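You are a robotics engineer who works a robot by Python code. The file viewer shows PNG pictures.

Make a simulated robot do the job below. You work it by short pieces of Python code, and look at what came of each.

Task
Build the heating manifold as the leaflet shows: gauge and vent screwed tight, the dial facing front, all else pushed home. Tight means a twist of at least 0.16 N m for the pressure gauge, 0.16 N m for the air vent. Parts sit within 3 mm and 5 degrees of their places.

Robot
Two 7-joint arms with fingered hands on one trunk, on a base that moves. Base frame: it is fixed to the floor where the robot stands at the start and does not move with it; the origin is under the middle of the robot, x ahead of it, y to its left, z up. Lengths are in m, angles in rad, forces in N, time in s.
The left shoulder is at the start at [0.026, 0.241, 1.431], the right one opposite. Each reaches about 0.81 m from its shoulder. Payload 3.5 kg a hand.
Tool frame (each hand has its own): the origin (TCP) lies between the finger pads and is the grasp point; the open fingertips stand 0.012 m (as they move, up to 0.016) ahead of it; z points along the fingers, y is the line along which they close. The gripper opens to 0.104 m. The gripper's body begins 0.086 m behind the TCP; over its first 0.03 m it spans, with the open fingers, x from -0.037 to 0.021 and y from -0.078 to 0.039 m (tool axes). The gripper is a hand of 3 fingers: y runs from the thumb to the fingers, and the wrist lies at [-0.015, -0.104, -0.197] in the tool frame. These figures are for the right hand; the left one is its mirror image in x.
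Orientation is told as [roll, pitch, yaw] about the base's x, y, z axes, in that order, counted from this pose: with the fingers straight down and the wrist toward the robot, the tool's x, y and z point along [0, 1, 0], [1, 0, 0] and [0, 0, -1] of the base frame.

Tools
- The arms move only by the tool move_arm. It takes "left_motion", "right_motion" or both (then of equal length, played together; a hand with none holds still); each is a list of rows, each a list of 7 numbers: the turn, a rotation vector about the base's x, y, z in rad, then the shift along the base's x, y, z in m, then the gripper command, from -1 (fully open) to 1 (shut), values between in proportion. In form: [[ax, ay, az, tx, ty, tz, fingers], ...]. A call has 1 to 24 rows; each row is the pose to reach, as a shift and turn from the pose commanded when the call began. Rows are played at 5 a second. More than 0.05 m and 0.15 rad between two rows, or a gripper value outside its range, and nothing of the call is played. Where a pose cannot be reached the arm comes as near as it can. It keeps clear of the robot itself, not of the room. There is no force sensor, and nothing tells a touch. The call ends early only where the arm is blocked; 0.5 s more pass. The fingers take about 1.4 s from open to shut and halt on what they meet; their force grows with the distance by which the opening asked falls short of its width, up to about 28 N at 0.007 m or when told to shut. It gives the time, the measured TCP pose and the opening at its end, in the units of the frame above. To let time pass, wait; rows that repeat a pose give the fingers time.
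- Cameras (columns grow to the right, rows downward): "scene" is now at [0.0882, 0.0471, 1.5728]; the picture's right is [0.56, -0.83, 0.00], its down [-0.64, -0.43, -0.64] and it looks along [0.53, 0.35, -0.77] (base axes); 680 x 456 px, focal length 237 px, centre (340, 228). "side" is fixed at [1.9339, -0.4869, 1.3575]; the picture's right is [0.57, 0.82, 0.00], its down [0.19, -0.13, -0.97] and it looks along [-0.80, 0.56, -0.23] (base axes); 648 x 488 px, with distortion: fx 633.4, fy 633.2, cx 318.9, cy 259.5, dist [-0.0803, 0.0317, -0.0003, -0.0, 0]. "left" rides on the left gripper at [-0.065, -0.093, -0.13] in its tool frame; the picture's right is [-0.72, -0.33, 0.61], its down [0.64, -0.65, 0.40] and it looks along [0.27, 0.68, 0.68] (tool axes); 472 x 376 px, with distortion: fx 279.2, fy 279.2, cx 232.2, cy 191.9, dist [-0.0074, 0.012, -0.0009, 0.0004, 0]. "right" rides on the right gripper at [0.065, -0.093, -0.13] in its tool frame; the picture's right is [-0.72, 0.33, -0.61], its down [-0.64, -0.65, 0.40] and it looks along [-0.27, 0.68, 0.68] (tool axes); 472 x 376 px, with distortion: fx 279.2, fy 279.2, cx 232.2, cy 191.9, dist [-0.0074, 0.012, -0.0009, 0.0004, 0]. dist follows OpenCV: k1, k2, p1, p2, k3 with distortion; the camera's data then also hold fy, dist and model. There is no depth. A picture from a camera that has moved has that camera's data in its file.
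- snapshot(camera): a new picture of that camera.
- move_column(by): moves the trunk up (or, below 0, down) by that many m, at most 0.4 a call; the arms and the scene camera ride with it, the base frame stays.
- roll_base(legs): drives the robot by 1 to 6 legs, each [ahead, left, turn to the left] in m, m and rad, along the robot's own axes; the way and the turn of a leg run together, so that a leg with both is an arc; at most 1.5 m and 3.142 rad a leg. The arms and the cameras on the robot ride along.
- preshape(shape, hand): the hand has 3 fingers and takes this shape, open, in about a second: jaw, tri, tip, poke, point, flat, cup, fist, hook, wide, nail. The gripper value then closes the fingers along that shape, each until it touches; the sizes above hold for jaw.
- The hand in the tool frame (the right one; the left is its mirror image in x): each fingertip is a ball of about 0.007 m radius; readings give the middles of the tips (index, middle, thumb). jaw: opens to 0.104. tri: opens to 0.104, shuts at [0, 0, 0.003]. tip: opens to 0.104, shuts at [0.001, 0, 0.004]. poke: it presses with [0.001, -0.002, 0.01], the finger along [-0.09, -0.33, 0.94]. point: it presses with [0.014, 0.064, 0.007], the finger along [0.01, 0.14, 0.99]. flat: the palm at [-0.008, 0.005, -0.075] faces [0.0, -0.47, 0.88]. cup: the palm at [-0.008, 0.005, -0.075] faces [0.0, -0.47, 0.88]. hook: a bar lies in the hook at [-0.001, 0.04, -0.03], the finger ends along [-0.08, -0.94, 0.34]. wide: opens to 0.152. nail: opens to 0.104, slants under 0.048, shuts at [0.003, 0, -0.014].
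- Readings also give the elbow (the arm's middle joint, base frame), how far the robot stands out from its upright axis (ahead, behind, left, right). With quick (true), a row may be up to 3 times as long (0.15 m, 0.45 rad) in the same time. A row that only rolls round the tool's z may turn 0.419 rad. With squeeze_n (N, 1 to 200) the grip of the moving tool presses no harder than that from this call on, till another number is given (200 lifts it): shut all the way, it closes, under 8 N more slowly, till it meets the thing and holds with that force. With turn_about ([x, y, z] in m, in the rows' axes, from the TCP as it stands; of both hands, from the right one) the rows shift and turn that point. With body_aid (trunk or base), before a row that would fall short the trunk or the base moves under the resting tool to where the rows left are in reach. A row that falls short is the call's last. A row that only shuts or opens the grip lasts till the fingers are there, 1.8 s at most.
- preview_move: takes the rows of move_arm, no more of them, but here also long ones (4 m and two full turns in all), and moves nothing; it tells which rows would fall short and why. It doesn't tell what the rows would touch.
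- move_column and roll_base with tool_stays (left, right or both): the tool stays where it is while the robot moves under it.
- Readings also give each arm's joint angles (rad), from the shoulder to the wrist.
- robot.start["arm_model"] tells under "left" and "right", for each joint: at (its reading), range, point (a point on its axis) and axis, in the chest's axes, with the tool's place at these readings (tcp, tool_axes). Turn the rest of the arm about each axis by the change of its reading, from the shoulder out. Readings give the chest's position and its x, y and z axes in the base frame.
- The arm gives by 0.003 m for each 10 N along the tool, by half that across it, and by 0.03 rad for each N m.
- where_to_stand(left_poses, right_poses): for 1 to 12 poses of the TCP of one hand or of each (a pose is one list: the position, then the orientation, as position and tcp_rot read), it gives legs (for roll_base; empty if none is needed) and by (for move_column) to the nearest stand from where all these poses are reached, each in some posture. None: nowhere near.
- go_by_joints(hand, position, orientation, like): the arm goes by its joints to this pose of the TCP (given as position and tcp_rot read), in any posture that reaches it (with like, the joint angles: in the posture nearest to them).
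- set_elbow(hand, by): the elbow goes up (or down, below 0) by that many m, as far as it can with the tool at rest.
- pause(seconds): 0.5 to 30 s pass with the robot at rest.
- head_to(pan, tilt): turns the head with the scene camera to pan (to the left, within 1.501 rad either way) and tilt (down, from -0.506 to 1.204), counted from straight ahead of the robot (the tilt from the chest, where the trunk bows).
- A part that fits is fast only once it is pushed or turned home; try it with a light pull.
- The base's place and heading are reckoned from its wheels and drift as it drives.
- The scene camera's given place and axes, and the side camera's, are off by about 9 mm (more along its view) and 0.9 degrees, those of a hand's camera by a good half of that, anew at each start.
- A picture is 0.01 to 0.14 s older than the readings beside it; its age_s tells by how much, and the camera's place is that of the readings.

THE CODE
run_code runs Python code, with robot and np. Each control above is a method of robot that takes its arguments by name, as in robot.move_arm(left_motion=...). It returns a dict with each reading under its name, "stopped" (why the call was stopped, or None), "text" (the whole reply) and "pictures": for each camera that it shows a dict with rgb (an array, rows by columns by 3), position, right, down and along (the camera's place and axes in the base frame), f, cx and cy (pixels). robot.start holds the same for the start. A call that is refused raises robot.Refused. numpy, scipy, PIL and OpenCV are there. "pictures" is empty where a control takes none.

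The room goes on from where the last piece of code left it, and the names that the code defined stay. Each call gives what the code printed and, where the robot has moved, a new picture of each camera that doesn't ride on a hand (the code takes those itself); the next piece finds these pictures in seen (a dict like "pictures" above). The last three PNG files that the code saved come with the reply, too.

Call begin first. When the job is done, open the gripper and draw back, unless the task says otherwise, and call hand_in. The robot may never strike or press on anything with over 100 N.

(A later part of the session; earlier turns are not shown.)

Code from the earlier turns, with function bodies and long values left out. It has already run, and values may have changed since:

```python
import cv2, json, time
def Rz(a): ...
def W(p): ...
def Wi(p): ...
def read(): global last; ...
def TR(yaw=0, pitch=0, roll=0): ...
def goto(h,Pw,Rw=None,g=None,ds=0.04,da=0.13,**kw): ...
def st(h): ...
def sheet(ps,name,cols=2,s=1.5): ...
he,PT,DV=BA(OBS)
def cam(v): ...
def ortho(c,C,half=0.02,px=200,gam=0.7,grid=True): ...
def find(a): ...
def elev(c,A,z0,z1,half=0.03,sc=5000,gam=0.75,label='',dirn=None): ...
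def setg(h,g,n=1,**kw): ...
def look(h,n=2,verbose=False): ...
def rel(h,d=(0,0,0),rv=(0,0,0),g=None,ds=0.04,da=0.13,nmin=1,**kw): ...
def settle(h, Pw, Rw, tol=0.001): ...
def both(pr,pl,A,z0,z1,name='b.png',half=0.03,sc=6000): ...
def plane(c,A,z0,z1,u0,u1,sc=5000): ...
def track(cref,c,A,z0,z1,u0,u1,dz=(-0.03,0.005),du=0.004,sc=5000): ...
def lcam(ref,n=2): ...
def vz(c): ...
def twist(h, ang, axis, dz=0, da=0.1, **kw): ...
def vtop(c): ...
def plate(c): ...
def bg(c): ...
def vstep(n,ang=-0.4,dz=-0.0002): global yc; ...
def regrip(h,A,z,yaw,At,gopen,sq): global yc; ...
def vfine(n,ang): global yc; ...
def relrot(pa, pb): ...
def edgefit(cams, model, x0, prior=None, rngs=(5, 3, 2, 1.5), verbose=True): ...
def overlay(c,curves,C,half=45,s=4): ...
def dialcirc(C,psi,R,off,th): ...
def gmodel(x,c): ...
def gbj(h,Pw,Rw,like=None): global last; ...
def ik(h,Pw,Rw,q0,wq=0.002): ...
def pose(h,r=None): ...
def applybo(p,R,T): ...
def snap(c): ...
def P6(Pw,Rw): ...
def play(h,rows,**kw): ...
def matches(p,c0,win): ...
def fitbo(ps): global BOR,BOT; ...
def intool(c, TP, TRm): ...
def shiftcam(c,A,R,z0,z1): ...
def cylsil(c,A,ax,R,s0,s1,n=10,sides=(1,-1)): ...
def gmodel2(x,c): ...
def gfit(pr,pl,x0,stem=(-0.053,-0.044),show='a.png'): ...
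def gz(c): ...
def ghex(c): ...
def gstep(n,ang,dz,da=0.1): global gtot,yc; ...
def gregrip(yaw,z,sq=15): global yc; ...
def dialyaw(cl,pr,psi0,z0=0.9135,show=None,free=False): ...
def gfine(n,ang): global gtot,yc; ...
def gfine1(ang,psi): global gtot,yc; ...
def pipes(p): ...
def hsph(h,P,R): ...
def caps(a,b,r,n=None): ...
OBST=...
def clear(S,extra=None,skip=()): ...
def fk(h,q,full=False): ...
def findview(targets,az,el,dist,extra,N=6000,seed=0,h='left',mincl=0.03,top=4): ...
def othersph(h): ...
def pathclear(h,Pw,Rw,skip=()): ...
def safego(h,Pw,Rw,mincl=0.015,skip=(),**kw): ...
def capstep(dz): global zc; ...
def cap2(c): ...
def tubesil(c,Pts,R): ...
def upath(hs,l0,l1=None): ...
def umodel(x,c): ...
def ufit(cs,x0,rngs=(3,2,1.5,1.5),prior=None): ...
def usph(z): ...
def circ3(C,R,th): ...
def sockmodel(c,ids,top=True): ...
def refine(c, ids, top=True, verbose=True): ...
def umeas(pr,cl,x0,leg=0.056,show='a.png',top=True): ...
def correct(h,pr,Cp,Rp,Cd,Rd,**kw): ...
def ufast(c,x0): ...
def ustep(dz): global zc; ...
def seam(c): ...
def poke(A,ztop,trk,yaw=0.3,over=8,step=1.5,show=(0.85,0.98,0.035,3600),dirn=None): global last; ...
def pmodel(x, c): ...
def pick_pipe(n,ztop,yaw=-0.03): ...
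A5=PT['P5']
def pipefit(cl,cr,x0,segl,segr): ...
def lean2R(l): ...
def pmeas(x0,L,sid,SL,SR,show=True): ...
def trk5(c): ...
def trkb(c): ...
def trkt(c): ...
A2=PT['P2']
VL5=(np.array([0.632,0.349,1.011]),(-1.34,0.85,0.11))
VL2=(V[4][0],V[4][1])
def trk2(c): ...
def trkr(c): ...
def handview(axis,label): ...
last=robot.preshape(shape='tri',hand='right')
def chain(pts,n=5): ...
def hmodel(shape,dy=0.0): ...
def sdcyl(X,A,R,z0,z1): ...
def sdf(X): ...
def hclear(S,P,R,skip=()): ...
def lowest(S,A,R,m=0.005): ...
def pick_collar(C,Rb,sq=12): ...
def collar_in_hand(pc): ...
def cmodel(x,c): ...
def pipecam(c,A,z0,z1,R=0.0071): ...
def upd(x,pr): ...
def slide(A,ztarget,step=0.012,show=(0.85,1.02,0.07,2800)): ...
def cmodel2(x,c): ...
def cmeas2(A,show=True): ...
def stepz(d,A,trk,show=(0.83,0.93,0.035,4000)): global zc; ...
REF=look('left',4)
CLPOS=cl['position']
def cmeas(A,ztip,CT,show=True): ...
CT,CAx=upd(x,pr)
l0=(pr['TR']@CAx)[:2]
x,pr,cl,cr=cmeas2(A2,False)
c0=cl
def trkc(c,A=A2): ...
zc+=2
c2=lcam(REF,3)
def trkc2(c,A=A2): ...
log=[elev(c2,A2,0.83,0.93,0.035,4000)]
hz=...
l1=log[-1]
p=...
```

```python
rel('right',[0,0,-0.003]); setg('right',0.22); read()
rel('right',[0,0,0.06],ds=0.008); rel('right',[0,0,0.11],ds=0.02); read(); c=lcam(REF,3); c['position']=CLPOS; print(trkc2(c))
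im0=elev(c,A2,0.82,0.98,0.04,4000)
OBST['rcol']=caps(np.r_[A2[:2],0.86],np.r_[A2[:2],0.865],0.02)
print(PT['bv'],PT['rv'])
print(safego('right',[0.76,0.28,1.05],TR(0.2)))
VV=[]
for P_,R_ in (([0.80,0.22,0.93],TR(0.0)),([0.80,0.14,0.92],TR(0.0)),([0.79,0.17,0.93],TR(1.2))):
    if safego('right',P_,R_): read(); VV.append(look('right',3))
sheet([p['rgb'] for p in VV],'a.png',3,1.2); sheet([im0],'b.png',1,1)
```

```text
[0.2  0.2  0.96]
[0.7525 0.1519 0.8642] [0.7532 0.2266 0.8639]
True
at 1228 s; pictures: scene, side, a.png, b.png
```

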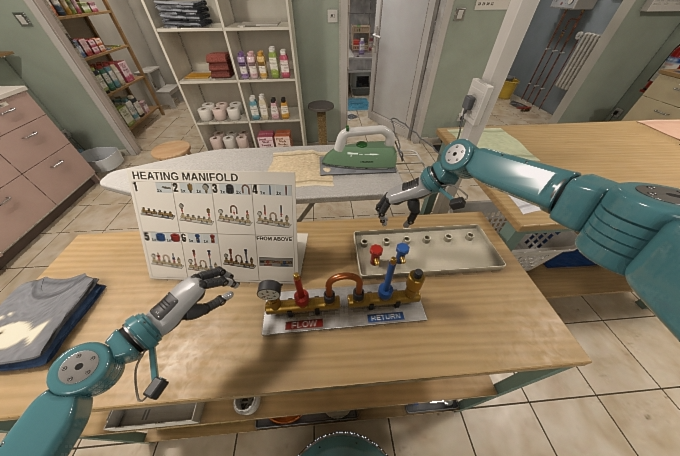

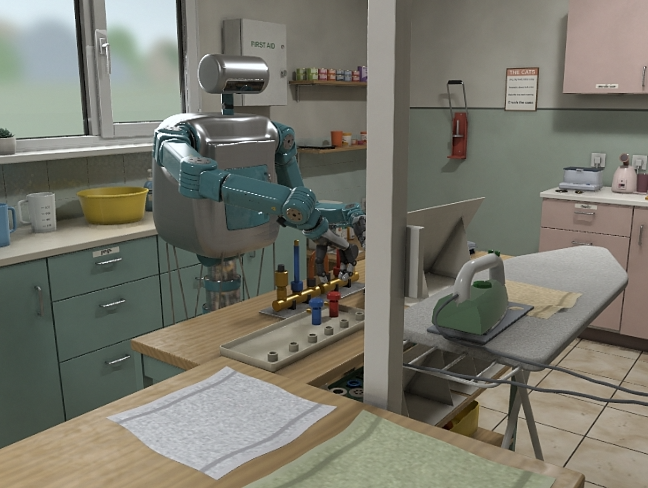

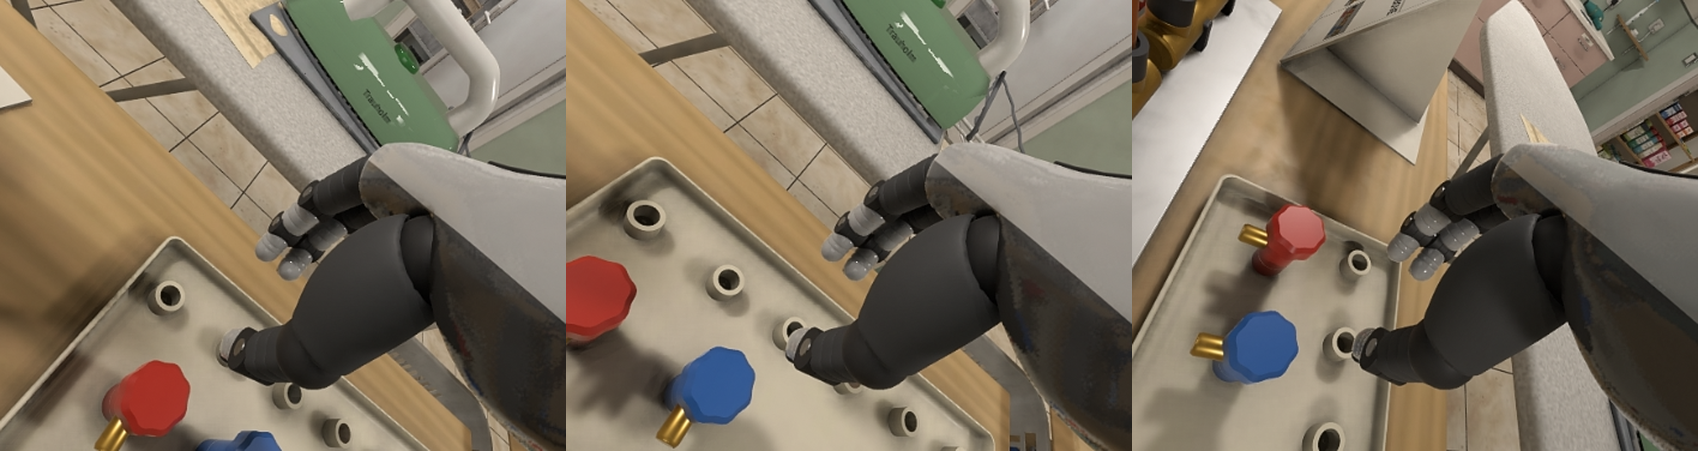

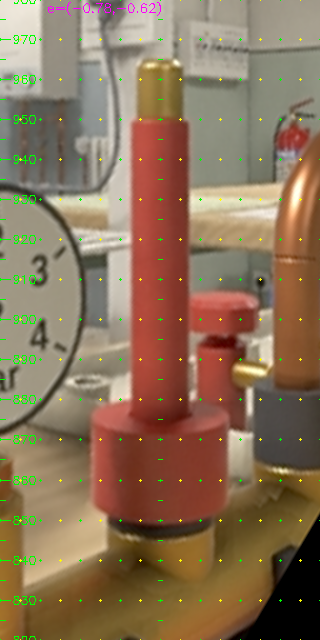

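```python
Bv=PT['bv'].copy(); Rv_=PT['rv'].copy()
cl=lcam(REF,4); cl['position']=CLPOS
sheet([ortho(cam(VV[1]),Bv,0.035,420),ortho(cam(VV[2]),Bv,0.035,420),ortho(cam(VV[0]),Rv_,0.035,420),ortho(cam(VV[2]),Rv_,0.035,420)],'a.png',4,1)
sheet([elev(cl,Rv_,0.79,0.88,0.04,6000),elev(cam(VV[2]),Rv_,0.77,0.89,0.04,4500),elev(cam(VV[1]),Bv,0.77,0.89,0.04,4500)],'b.png',3,1)
im=cl['rgb'][230:376,100:340]; im=cv2.resize(im,None,fx=5,fy=5,interpolation=cv2.INTER_CUBIC); sheet([im],'c.png',1,1)
```

```text
at 1228 s; pictures: a.png, b.png, c.png
```

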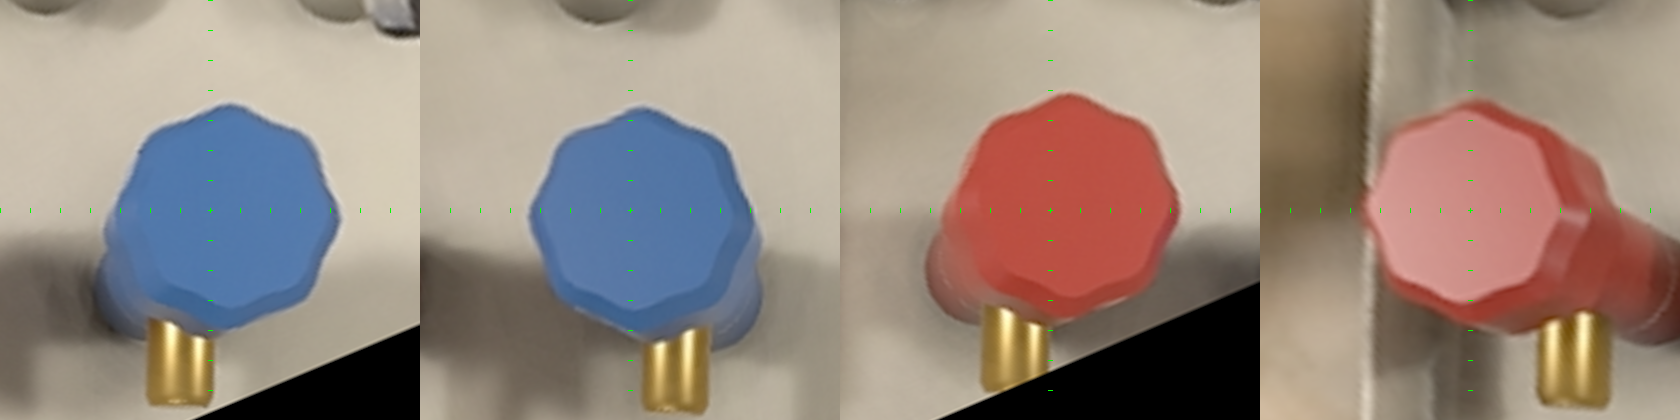

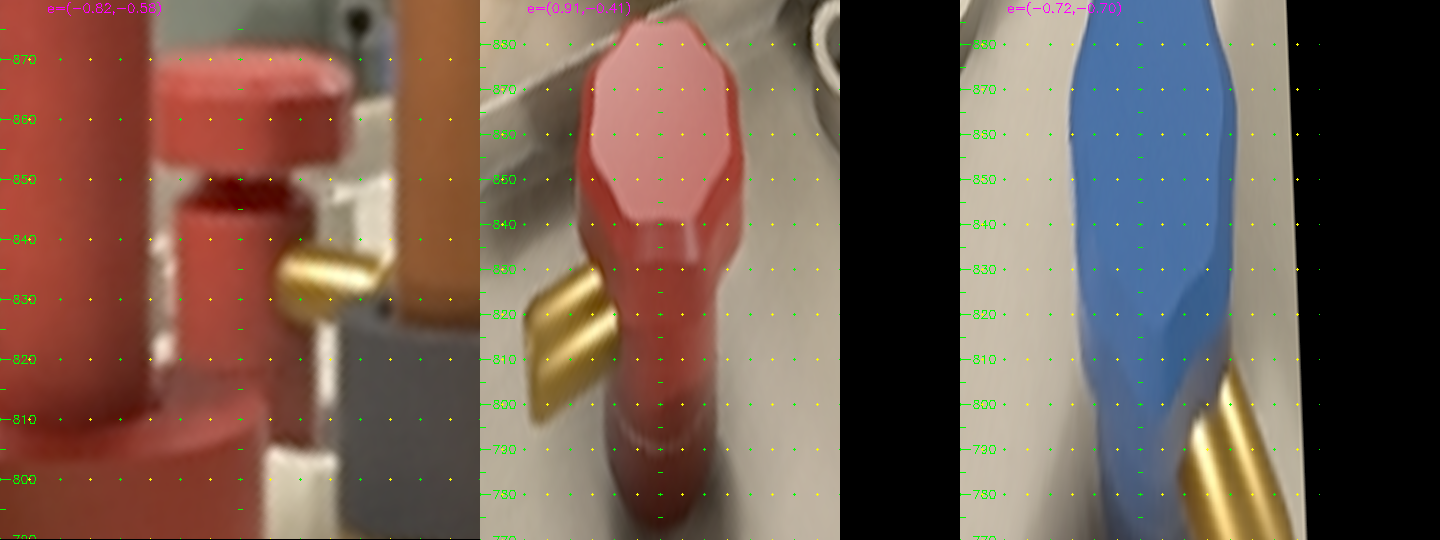

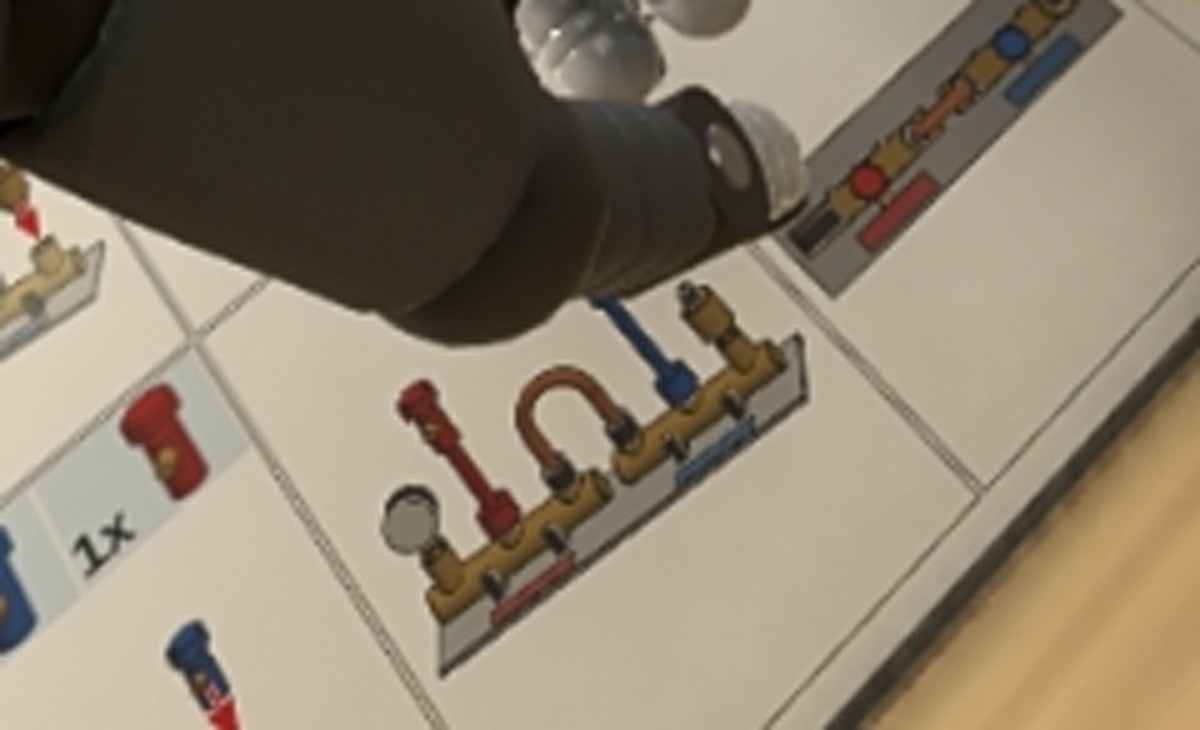

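```python
VP=dict(Rk=0.0173,ak=0.0008,sk=-0.002,Rb=0.0115,sn=-0.0335,Rn=0.0052,L=0.0655)
def vmodel(x,c,VP_=None):
    v=VP_ or VP; Rm=lean2R(x[3:5])@Rz(x[5]); ax=Rm[:,2]; o=Wi(c['position']); ol=Rm.T@(o-x[:3]); a=np.arctan2(ol[1],ol[0]); out=[]; parts=c.get('parts','kbn')
    def ring(R,amp,s,th): r=R+amp*np.cos(8*th); return (x[:3]+np.c_[r*np.cos(th),r*np.sin(th),0*th+s]@Rm.T,0)
    if 'k' in parts: out.append(ring(v['Rk'],v['ak'],v['sk'],a+np.pi+np.linspace(*c.get('kr',(-1.5,1.5)),30)))
    if 'b' in parts: out+=cylsil(c,x[:3],ax,v['Rb'],*c.get('br',(-0.062,-0.044)),8,c.get('bs',(1,-1)))
    if 'n' in parts: out+=cylsil(c,x[:3]+ax*v['sn'],-Rm[:,0],v['Rn'],*c.get('nr',(0.017,0.026)),8)
    if 'e' in parts: out.append(ring(v['Rb'],0,-v['L'],a+np.linspace(-1.2,1.2,10)))
    return out
keys=['Rk','ak','Rb','sn','Rn']
def fitv(cams,x0):
    f=lambda x,c:vmodel(x[:6],c,dict(VP,**dict(zip(keys,x[6:]))))
    return edgefit(cams,f,np.r_[x0,[VP[k] for k in keys]],prior=[0.003]*3+[0.0005]*2+[0.05]+[0.001]*3+[0.002,0.001],rngs=(4,3,2,1.5)),f
cb=[dict(cam(VV[1]),parts='kn'),dict(cam(VV[2]),parts='kn')]; cr_=[dict(cam(VV[0]),parts='kn',nr=(0.016,0.021)),dict(cam(VV[2]),parts='kbn')]
xb,f=fitv(cb,[0.751,0.150,0.8685,0,0,-0.02]); xr,f=fitv(cr_,[0.7525,0.2245,0.8685,0,0,-0.02])
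sheet([overlay(c,f(xb,c),xb[:3]-[0,0,0.02],half=55,s=4) for c in cb]+[overlay(c,f(xr,c),xr[:3]-[0,0,0.02],half=55,s=4) for c in cr_],'a.png',4,1)
```

```text
fit [ 0.7504  0.1495  0.8689 -0.      0.     -0.0229  0.0177  0.0006  0.0115 -0.032   0.0035] inl 0.89 sd [0.0001 0.0001 0.0006 0.0005 0.0005 0.004  0.0002 0.0001 0.001  0.0007 0.0001]
fit [ 0.7535  0.224   0.8672 -0.     -0.     -0.0322  0.018   0.0006  0.0109 -0.0301  0.0035] inl 0.87 sd [0.0001 0.0001 0.0004 0.0005 0.0005 0.0051 0.0002 0.0001 0.0002 0.0004 0.0001]
at 1228 s; pictures: a.png
```

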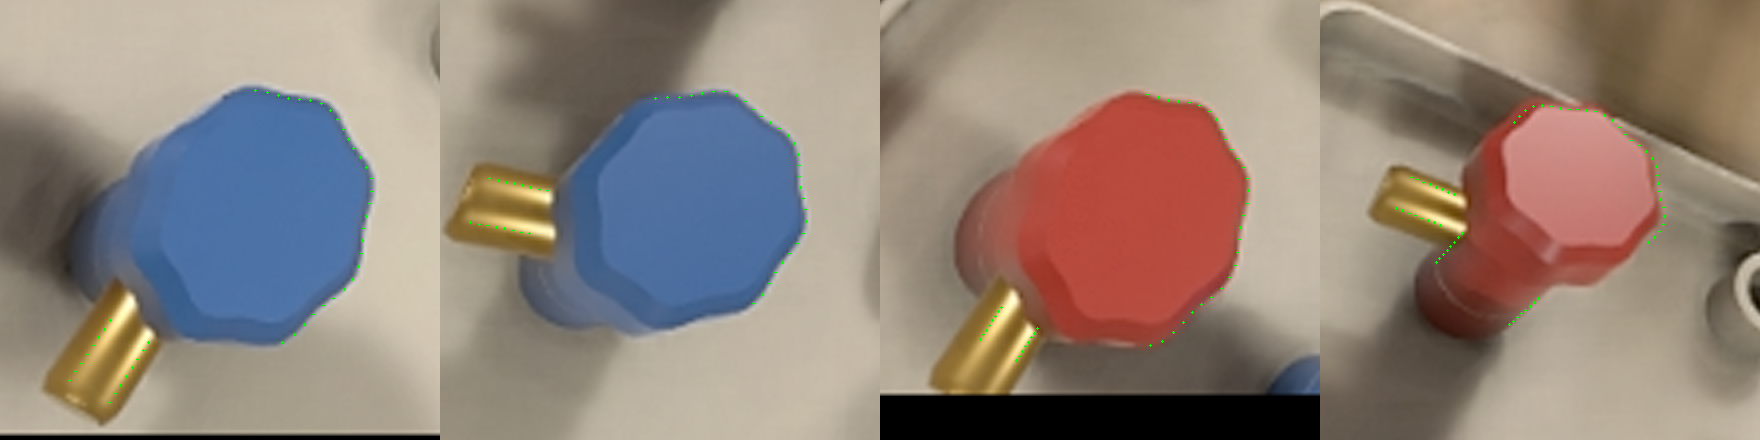

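```python
VP.update(Rk=0.0178,ak=0.0006,Rb=0.0112,sn=-0.032,Rn=0.006,L=0.065)
Rbv=TR(xb[5]+np.pi/4); Pg=np.r_[xb[:2],0.8652]-Rbv@np.array([0,0.0005,0])
print('clear',clear(hsph('right',Pg,Rbv),skip=('bv',)),hclear(hmodel('tri',0.006),Pg,Rbv))
setg('right',0.03); print(safego('right',Pg+[0,0,0.045],Rbv,skip=('bv',)))
def pick_valve(xv,Rg,Pg,sq=12):
    p=settle('right',Pg+[0,0,0.025],Rg); rel('right',[0,0,-0.025],ds=0.007); p0=settle('right',Pg,Rg,0.0006)
    c=dict(cam(p0),parts='kn',kr=(-1.5,1.0)); xx=edgefit([c],vmodel,xv,prior=[0.002,0.002,0.0002,1e-4,1e-4,0.03],rngs=(3,2,1.5)); print('vs hand',(Rg.T@(xx[:3]-p0['TP'])*1000).round(1))
    return p0,xx,c
p0,xx,c=pick_valve(np.r_[xb[:2],0.868,0,0,xb[5]],Rbv,Pg)
sheet([overlay(c,vmodel(xx,c),xx[:3]-[0,0,0.02],half=75,s=5)],'a.png',1,1)
```

```text
clear 0.023637878091978246 (np.float64(0.04686387199279085), 'vent')
True
err mm [  1.3529   0.7556 -21.2239] mrad [ 4.7434 -2.9292  1.7106]
LARGE
err mm [ -0.2455   0.2406 -19.0368] mrad [ 4.2584 -3.2021  1.2792]
LARGE
fit [0.7513 0.1488 0.868  0.     0.     0.0061] inl 1.0 sd [0.0002 0.0001 0.0002 0.0001 0.0001 0.0068]
vs hand [-0.9  0.8 16.4]
at 1232 s; pictures: scene, side, a.png
```

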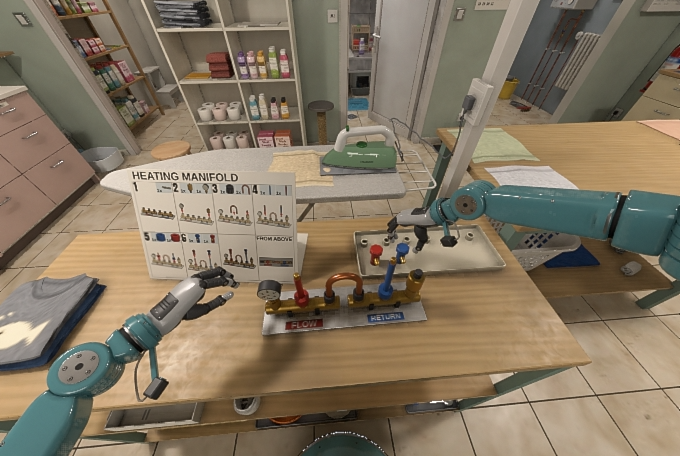

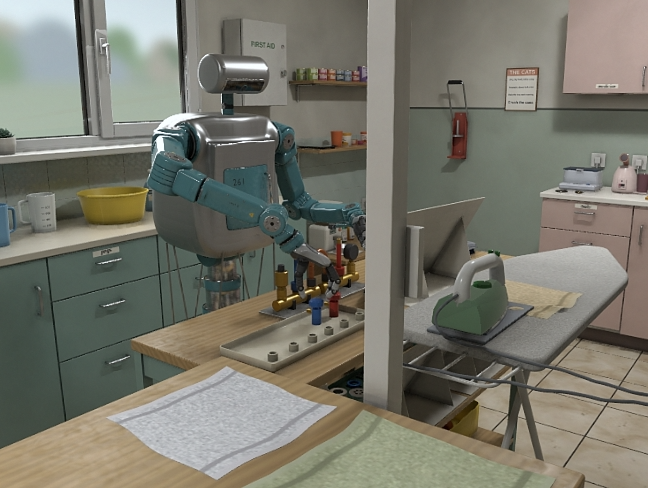

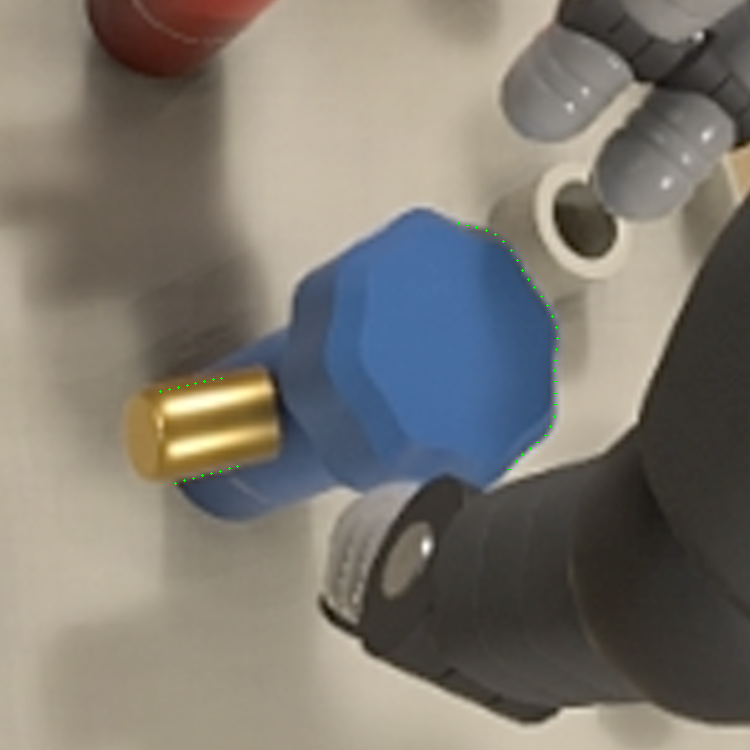

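```python
keys=['Rk','sn']
def fitv(cams,x0):
    f=lambda x,c:vmodel(x[:6],c,dict(VP,**dict(zip(keys,x[6:]))))
    return edgefit(cams,f,np.r_[x0,[VP[k] for k in keys]],prior=[0.003]*3+[0.0005]*2+[0.05]+[0.001,0.002],rngs=(2.5,2,1.5,1.2)),f
xb2,f=fitv(cb+[c],[0.751,0.149,0.868,0,0,-0.01])
ovs=[overlay(q,f(xb2,q),xb2[:3]-[0,0,0.02],half=60,s=4) for q in cb+[c]]
Pg=np.r_[xx[:2],0.8652]-Rbv@np.array([0,0.0005,0])
rel('right',Pg-p0['TP'],ds=0.006); p0=settle('right',Pg,Rbv,0.0006)
setg('right',1,squeeze_n=12); read(); p1=look('right',3); print(last['right_grip_width'],last['right_fingertips'],(p1['TP']-Pg)*1000)
rel('right',[0,0,0.03],ds=0.006); read(); p2=look('right',3); print(last['right_grip_width'],last['right_fingertips'])
sheet(ovs,'b.png',3,1); sheet([p['rgb'][150:330,120:300] for p in (p0,p1,p2)],'a.png',3,2.6)
```

```text
fit [ 0.7508  0.1494  0.8683 -0.      0.     -0.0259  0.0179 -0.0336] inl 0.8 sd [0.0001 0.0001 0.0003 0.0005 0.0005 0.005  0.0001 0.0005]
err mm [ 1.0966  1.402  -0.3675] mrad [ 4.258  -3.6241  1.5796]
  now [ 0.4708 -0.7786  0.7966] [ 4.9765 -3.2825  1.9738]
0.0299 [[0.0094, 0.0217, 0.0042], [-0.0087, 0.0222, 0.0032], [0.001, -0.0225, 0.003]] [-0.8226  0.8565 -1.2465]
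0.0289 [[0.0094, 0.0217, 0.0042], [-0.0087, 0.0222, 0.0032], [0.001, -0.0225, 0.003]]
at 1239 s; pictures: scene, side, b.png, a.png
```

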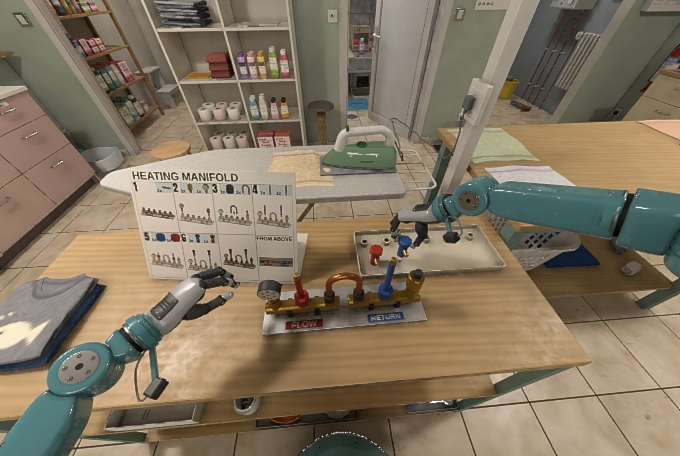

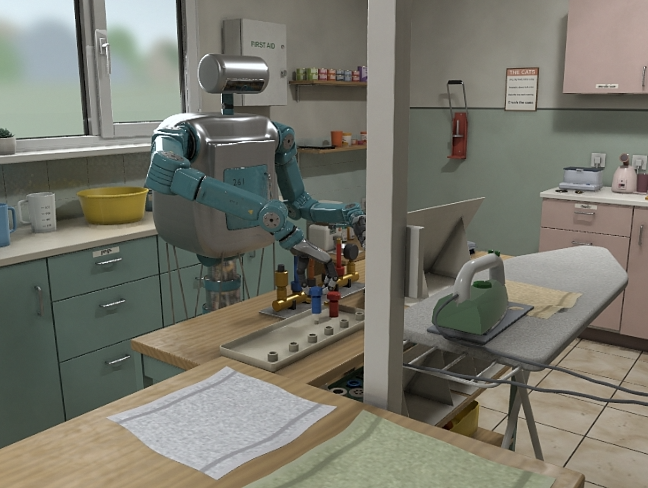

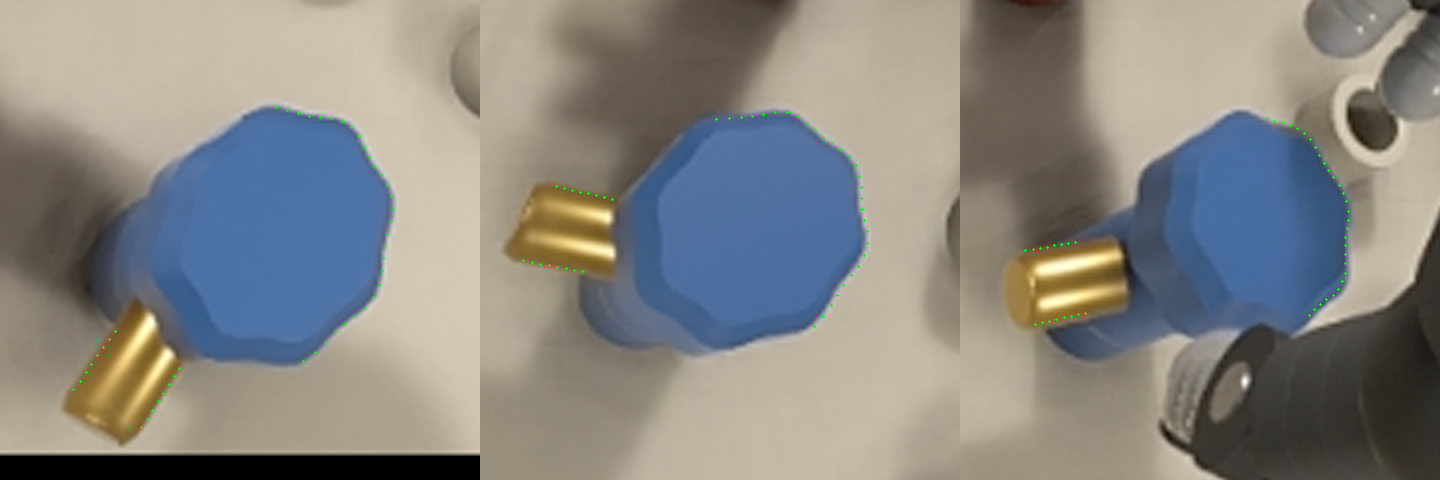

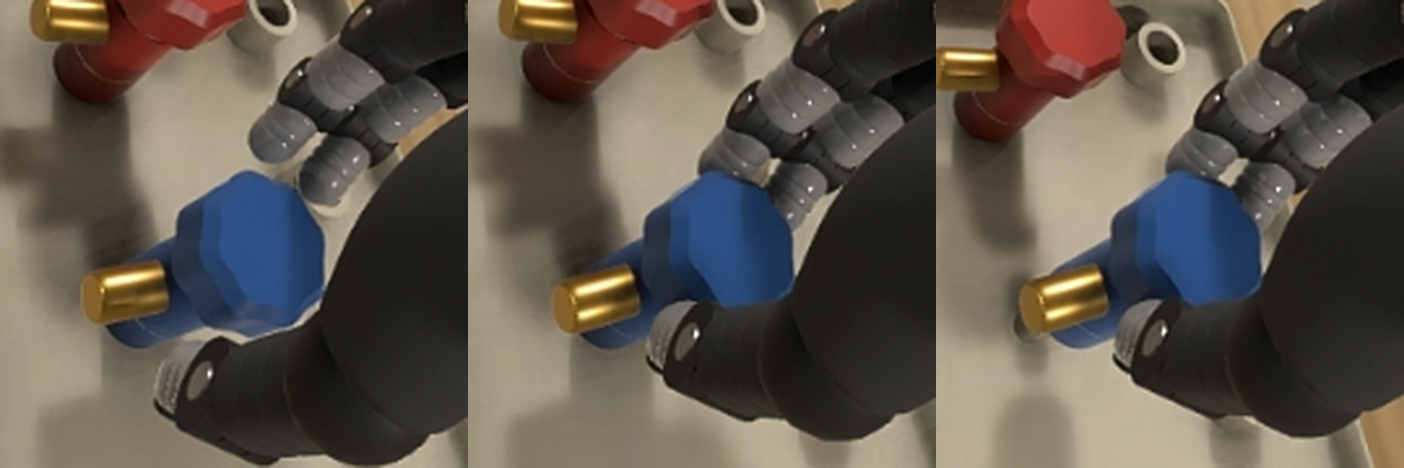

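```python
OBST.pop('bv',None)
rel('right',[0,0,0.20],ds=0.03); read()
print(safego('right',[A5[0],A5[1],1.09],Rbv,ds=0.03))
ok=safego('left',[0.62,0.58,1.03],TR(*VL2[1])); print(ok)
if ok: print(safego('left',VL5[0]+[-0.01,0.02,0.02],TR(*VL5[1])))
goto('right',[A5[0],A5[1],1.066],Rbv,ds=0.01)
read(); st('right'); st('left'); REF=look('left',4); cl,o=pipecam(cam(REF),A5,0.955,0.978); print(o); CLPOS=cl['position']; pr=look('right',3)
sheet([REF['rgb'],pr['rgb']],'b.png',2,1.6); sheet([elev(q,A5,0.95,1.09,0.04,5000) for q in (cl,cam(pr))],'a.png',2,1)
```

```text
True
True
True
right [0.6239 0.2308 1.0654] rpy [0.004  0.002  0.7681] w 0.0295 q [1.857, 0.983, -1.752, 2.168, 1.349, -0.906, 0.513] elb [ 0.4266 -0.1018  1.2818] chest [0.2203 0.3772 1.2517]
left [0.6216 0.3703 1.033 ] rpy [ 0.113  -0.853  -1.3429] w 0.0102 q [0.415, 0.447, -0.517, 1.977, 1.513, -0.73, -0.89] elb [0.3538 0.7353 0.9913] chest [0.2203 0.3772 1.2517]
0.00020000000000000833
at 1247 s; pictures: scene, side, b.png, a.png
```

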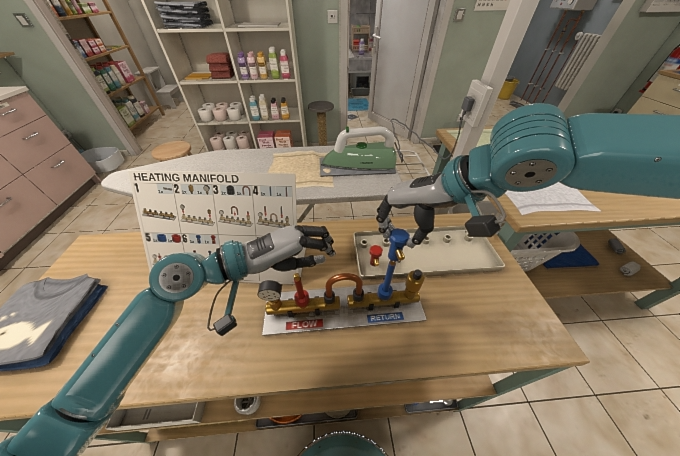

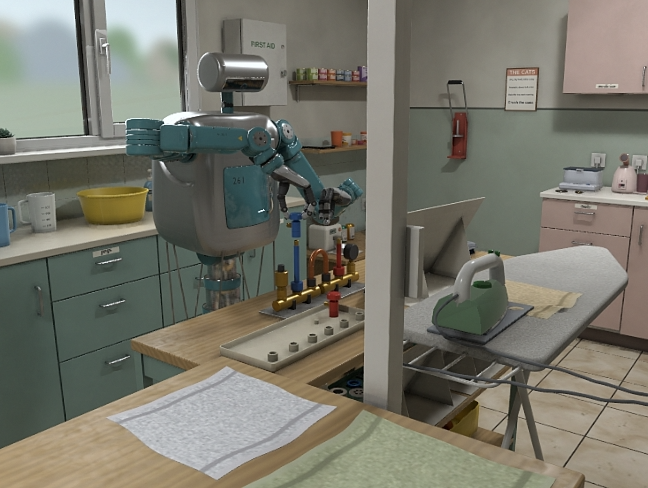

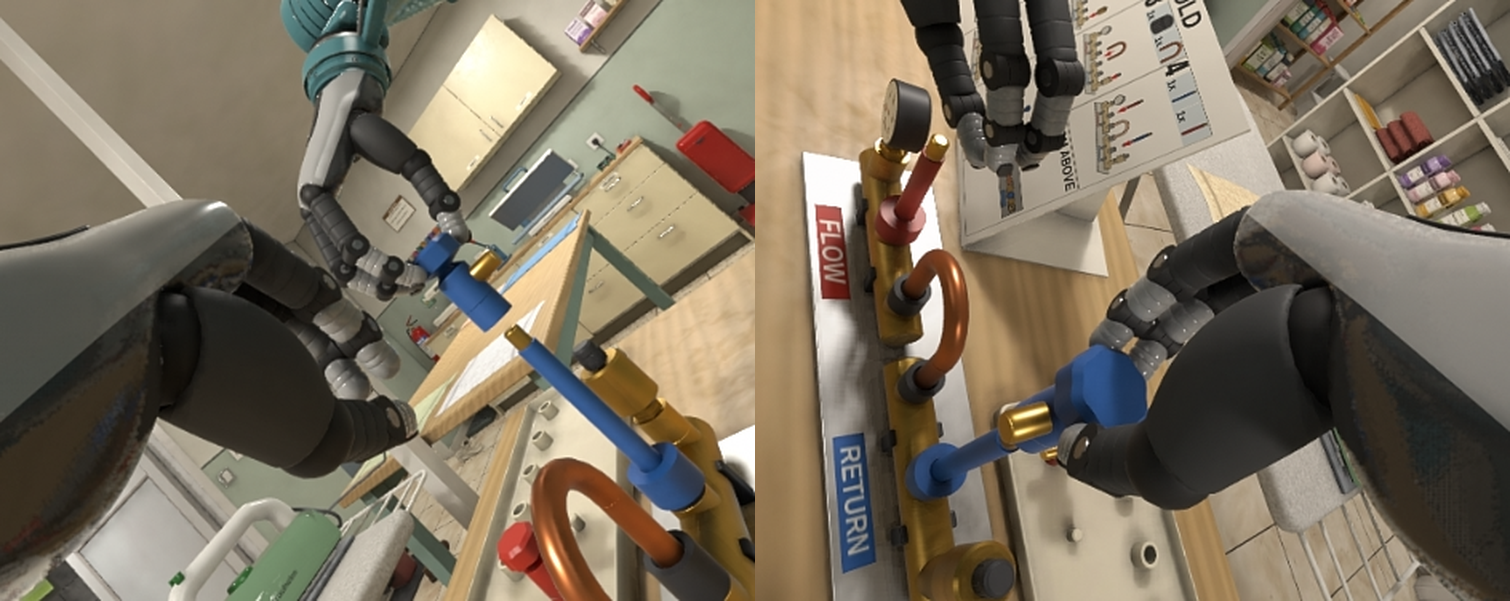

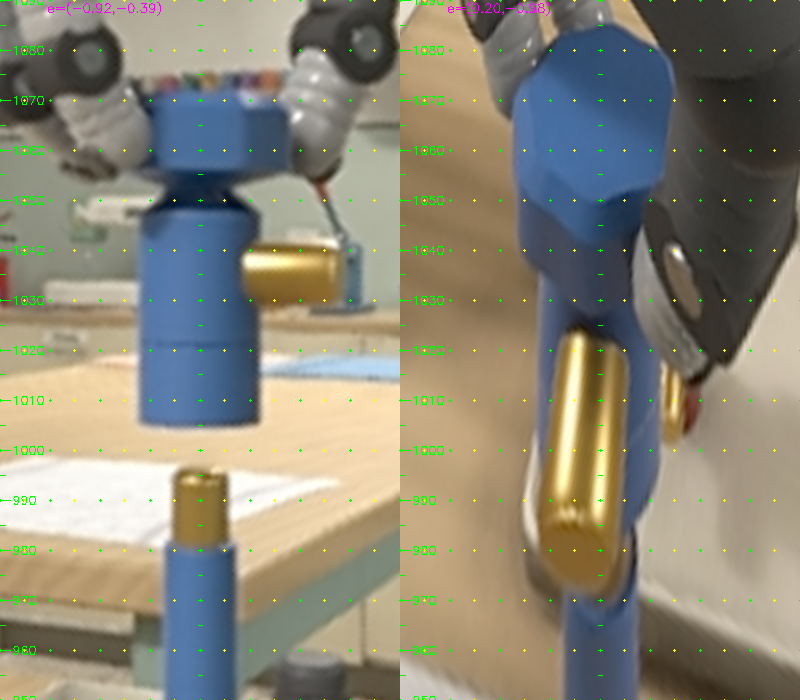

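```python
CLPOS=CLPOS-W([0,0,0.0012])
VP.update(Rk=0.0179,sn=-0.0345,Rb=0.012,L=0.0645,Rn=0.006)
def vmeas(A,ztip,x0,show=True,rp=dict(parts='kbn',kr=(-1.2,1.0),br=(-0.06,-0.042)),fixpipe=None):
    read(); pr=look('right',3); cl=lcam(REF,3); cl['position']=CLPOS; cr=cam(pr); o=0
    if fixpipe: cr,o=pipecam(cr,A,*fixpipe)
    cl=dict(cl,parts='bne',br=(-0.062,-0.043)); cr=dict(cr,**rp)
    if x0 is None: x0=vpred(pr)
    def model(x,c):
        out=vmodel(x,c)
        if 'e' in c['parts']: out+=cylsil(c,x[:3],lean2R(x[3:5])[:,2],VP['Rb'],-0.04,-0.024,6,(-1,))
        return out
    x=edgefit([cl,cr],model,x0,prior=[0.002]*3+[0.03]*2+[0.08],rngs=(3,2,1.5,1.2),verbose=False); b=x[:3]-lean2R(x[3:5])[:,2]*VP['L']; T=np.r_[A[:2],ztip]
    b0=x0[:3]-lean2R(x0[3:5])[:,2]*VP['L']
    print('bottom-tip',((b-T)*1000).round(1),'pred',((b0-T)*1000).round(1),'top',((x[:3]-T)*1000).round(1),'lean,yaw',x[3:].round(3),x0[3:].round(3),'pipeoff',round(o*1000,2))
    if show: sheet([overlay(c,model(x,c),x[:3]-[0,0,0.035],half=62,s=4) for c in (cl,cr)]+[elev(cl,A,ztip-0.025,ztip+0.075,0.05,4960)[:496,:496]],'a.png',3,1)
    return x,b,pr,cl,cr
def vupd(x,pr):
    global VT,VR
    VT=pr['TR'].T@(x[:3]-pr['TP']); VR=pr['TR'].T@lean2R(x[3:5])@Rz(x[5])
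def vpred(pr):
    Rm=pr['TR']@VR; l=Rm[:2,2]/Rm[2,2]; Q=lean2R(l).T@Rm; return np.r_[pr['TP']+pr['TR']@VT,l,np.arctan2(Q[1,0],Q[0,0])]
x,b,pr,cl,cr=vmeas(A5,0.9945,np.r_[A5[:2],1.0695,0,0,0.06],fixpipe=(0.915,0.955)); vupd(x,pr)
```

```text
bottom-tip [ 1.3 -2.5 10.3] pred [ 0.   0.  10.5] top [-1.   0.7 74.7] lean,yaw [-0.036  0.049 -0.09 ] [0.   0.   0.06] pipeoff 0.1
at 1248 s; pictures: scene, side, a.png
```

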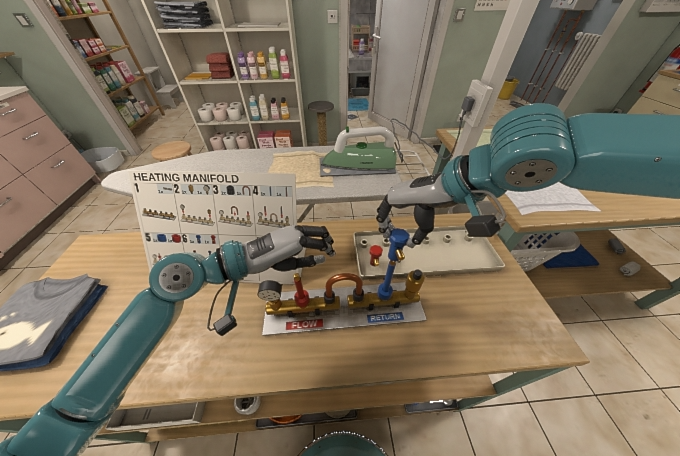

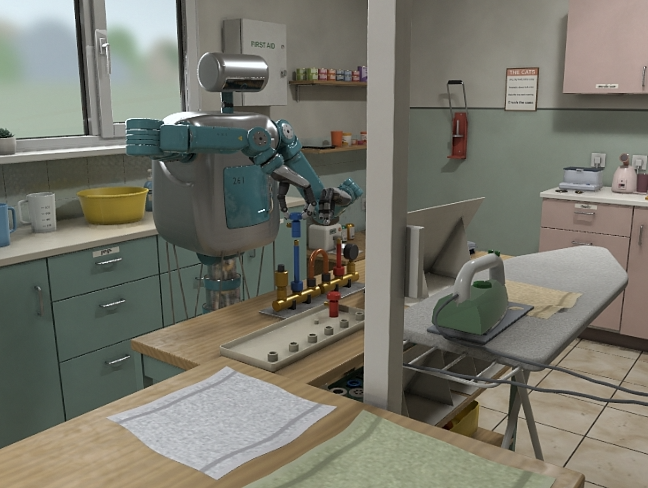

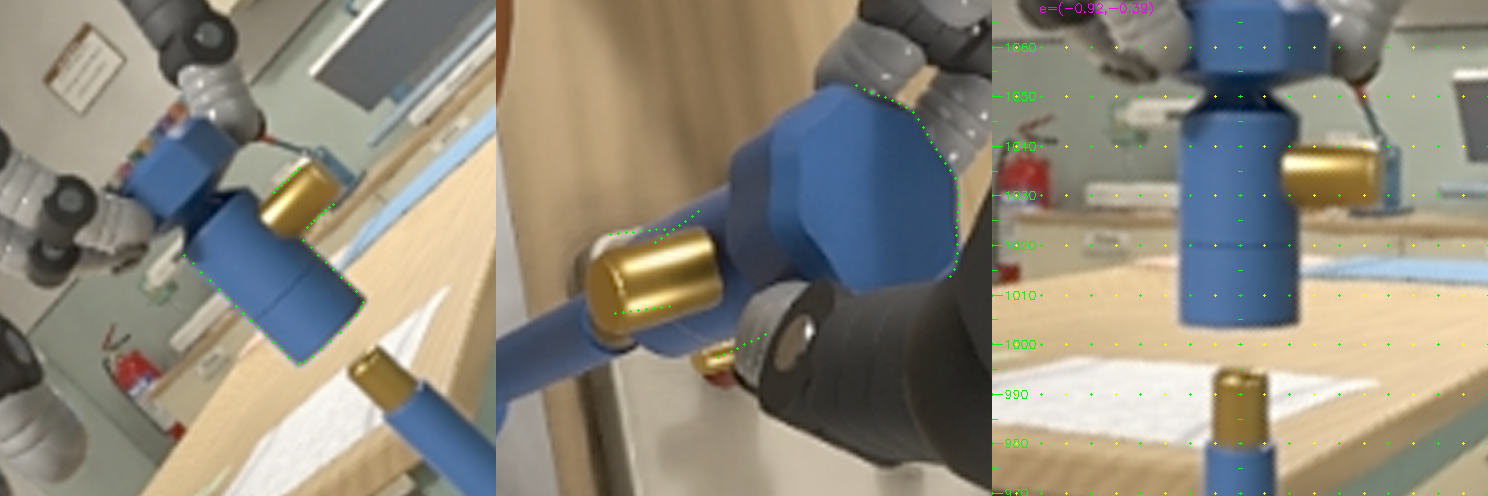

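```python
def vmodel2(x,c):
    out=vmodel(x,c)
    if 'e' in c['parts']: out+=cylsil(c,x[:3],lean2R(x[3:5])[:,2],VP['Rb'],-0.04,-0.024,6,(-1,))
    if 'f' in c['parts']:
        Rm=lean2R(x[3:5])@Rz(x[5]); o=Rm.T@(Wi(c['position'])-x[:3]); a=np.arctan2(o[1],o[0]); th=a+np.linspace(*c['fr'],8)
        out.append((x[:3]+np.c_[VP['Rb']*np.cos(th),VP['Rb']*np.sin(th),0*th-VP['L']]@Rm.T,0))
    return out
cr2=dict(cr,rgb=p2['rgb'],parts='kbnf',kr=(-0.9,1.7),br=(-0.06,-0.046),fr=(0.6,1.4))
x=edgefit([cl,cr2],vmodel2,np.r_[A5[0]-0.0003,A5[1]+0.001,1.0695,0,0.015,0.04],prior=[0.002]*3+[0.03]*2+[0.08],rngs=(3,2,1.5,1.2))
b=x[:3]-lean2R(x[3:5])[:,2]*VP['L']; print((b-np.r_[A5[:2],0.9945])*1000)
sheet([overlay(c,vmodel2(x,c),x[:3]-[0,0,0.035],half=62,s=5) for c in (cl,cr2,dict(cr2,rgb=pr['rgb']))],'a.png',3,0.9)
```

```text
fit [ 0.6237  0.2302  1.069  -0.0166 -0.0024  0.0474] inl 0.94 sd [0.0002 0.0001 0.0001 0.0056 0.0029 0.0067]
[ 0.5761 -0.321   9.9868]
at 1248 s; pictures: a.png
```

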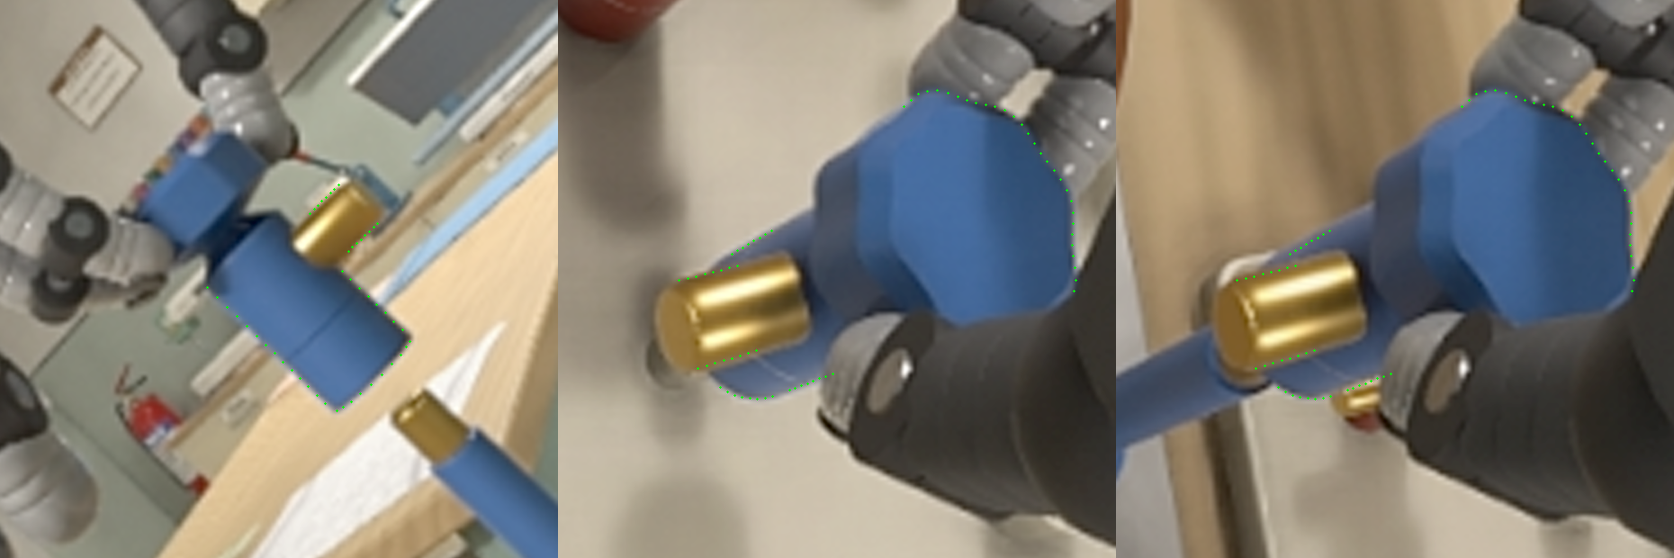

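```python
vupd(x,pr); CLEAN=p2['rgb']; RP=dict(parts='kbnf',kr=(-0.9,1.7),br=(-0.06,-0.046),fr=(0.6,1.4))
def vmeas(A,ztip,show=True,fixpipe=None):
    read(); pr=look('right',3); cl=lcam(REF,3); cl['position']=CLPOS; cr=cam(pr); o=0
    if fixpipe: o=pipecam(cr,A,*fixpipe)[1]
    cl=dict(cl,parts='bne',br=(-0.062,-0.043)); crc=dict(cr,rgb=CLEAN,**RP); x0=vpred(pr)
    x=edgefit([cl,crc],vmodel2,x0,prior=[0.002]*3+[0.02]*2+[0.05],rngs=(2,1.5,1.2),verbose=False); b=x[:3]-lean2R(x[3:5])[:,2]*VP['L']; T=np.r_[A[:2],ztip]
    b0=x0[:3]-lean2R(x0[3:5])[:,2]*VP['L']
    print('bottom-tip',((b-T)*1000).round(1),'pred',((b0-T)*1000).round(1),'top',((x[:3]-T)*1000).round(1),'lean,yaw',x[3:].round(3),x0[3:].round(3),'pipeoff',round(o*1000,2))
    if show: sheet([overlay(c,vmodel2(x,c),x[:3]-[0,0,0.035],half=62,s=4) for c in (cl,dict(crc,rgb=pr['rgb']))]+[elev(cl,A,ztip-0.025,ztip+0.075,0.05,4960)[:496,:496]],'a.png',3,1)
    return x,b,pr,cl,cr
FRONT=-0.018
correct('right',pr,b,lean2R(x[3:5])@Rz(x[5]),np.r_[A5[:2],0.9945+0.004],Rz(FRONT))
x,b,pr,cl,cr=vmeas(A5,0.9945,fixpipe=(0.915,0.95))
```

```text
correct [ 0.3929  0.4209 -5.9893] [ -1.8814  16.649  -65.349 ]
bottom-tip [ 1.2 -0.5  4.2] pred [ 0.9 -0.4  4.4] top [ 0.9 -0.7 68.7] lean,yaw [-0.004 -0.003 -0.022] [-0.004 -0.003 -0.025] pipeoff 0.1
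at 1249 s; pictures: scene, side, a.png
```

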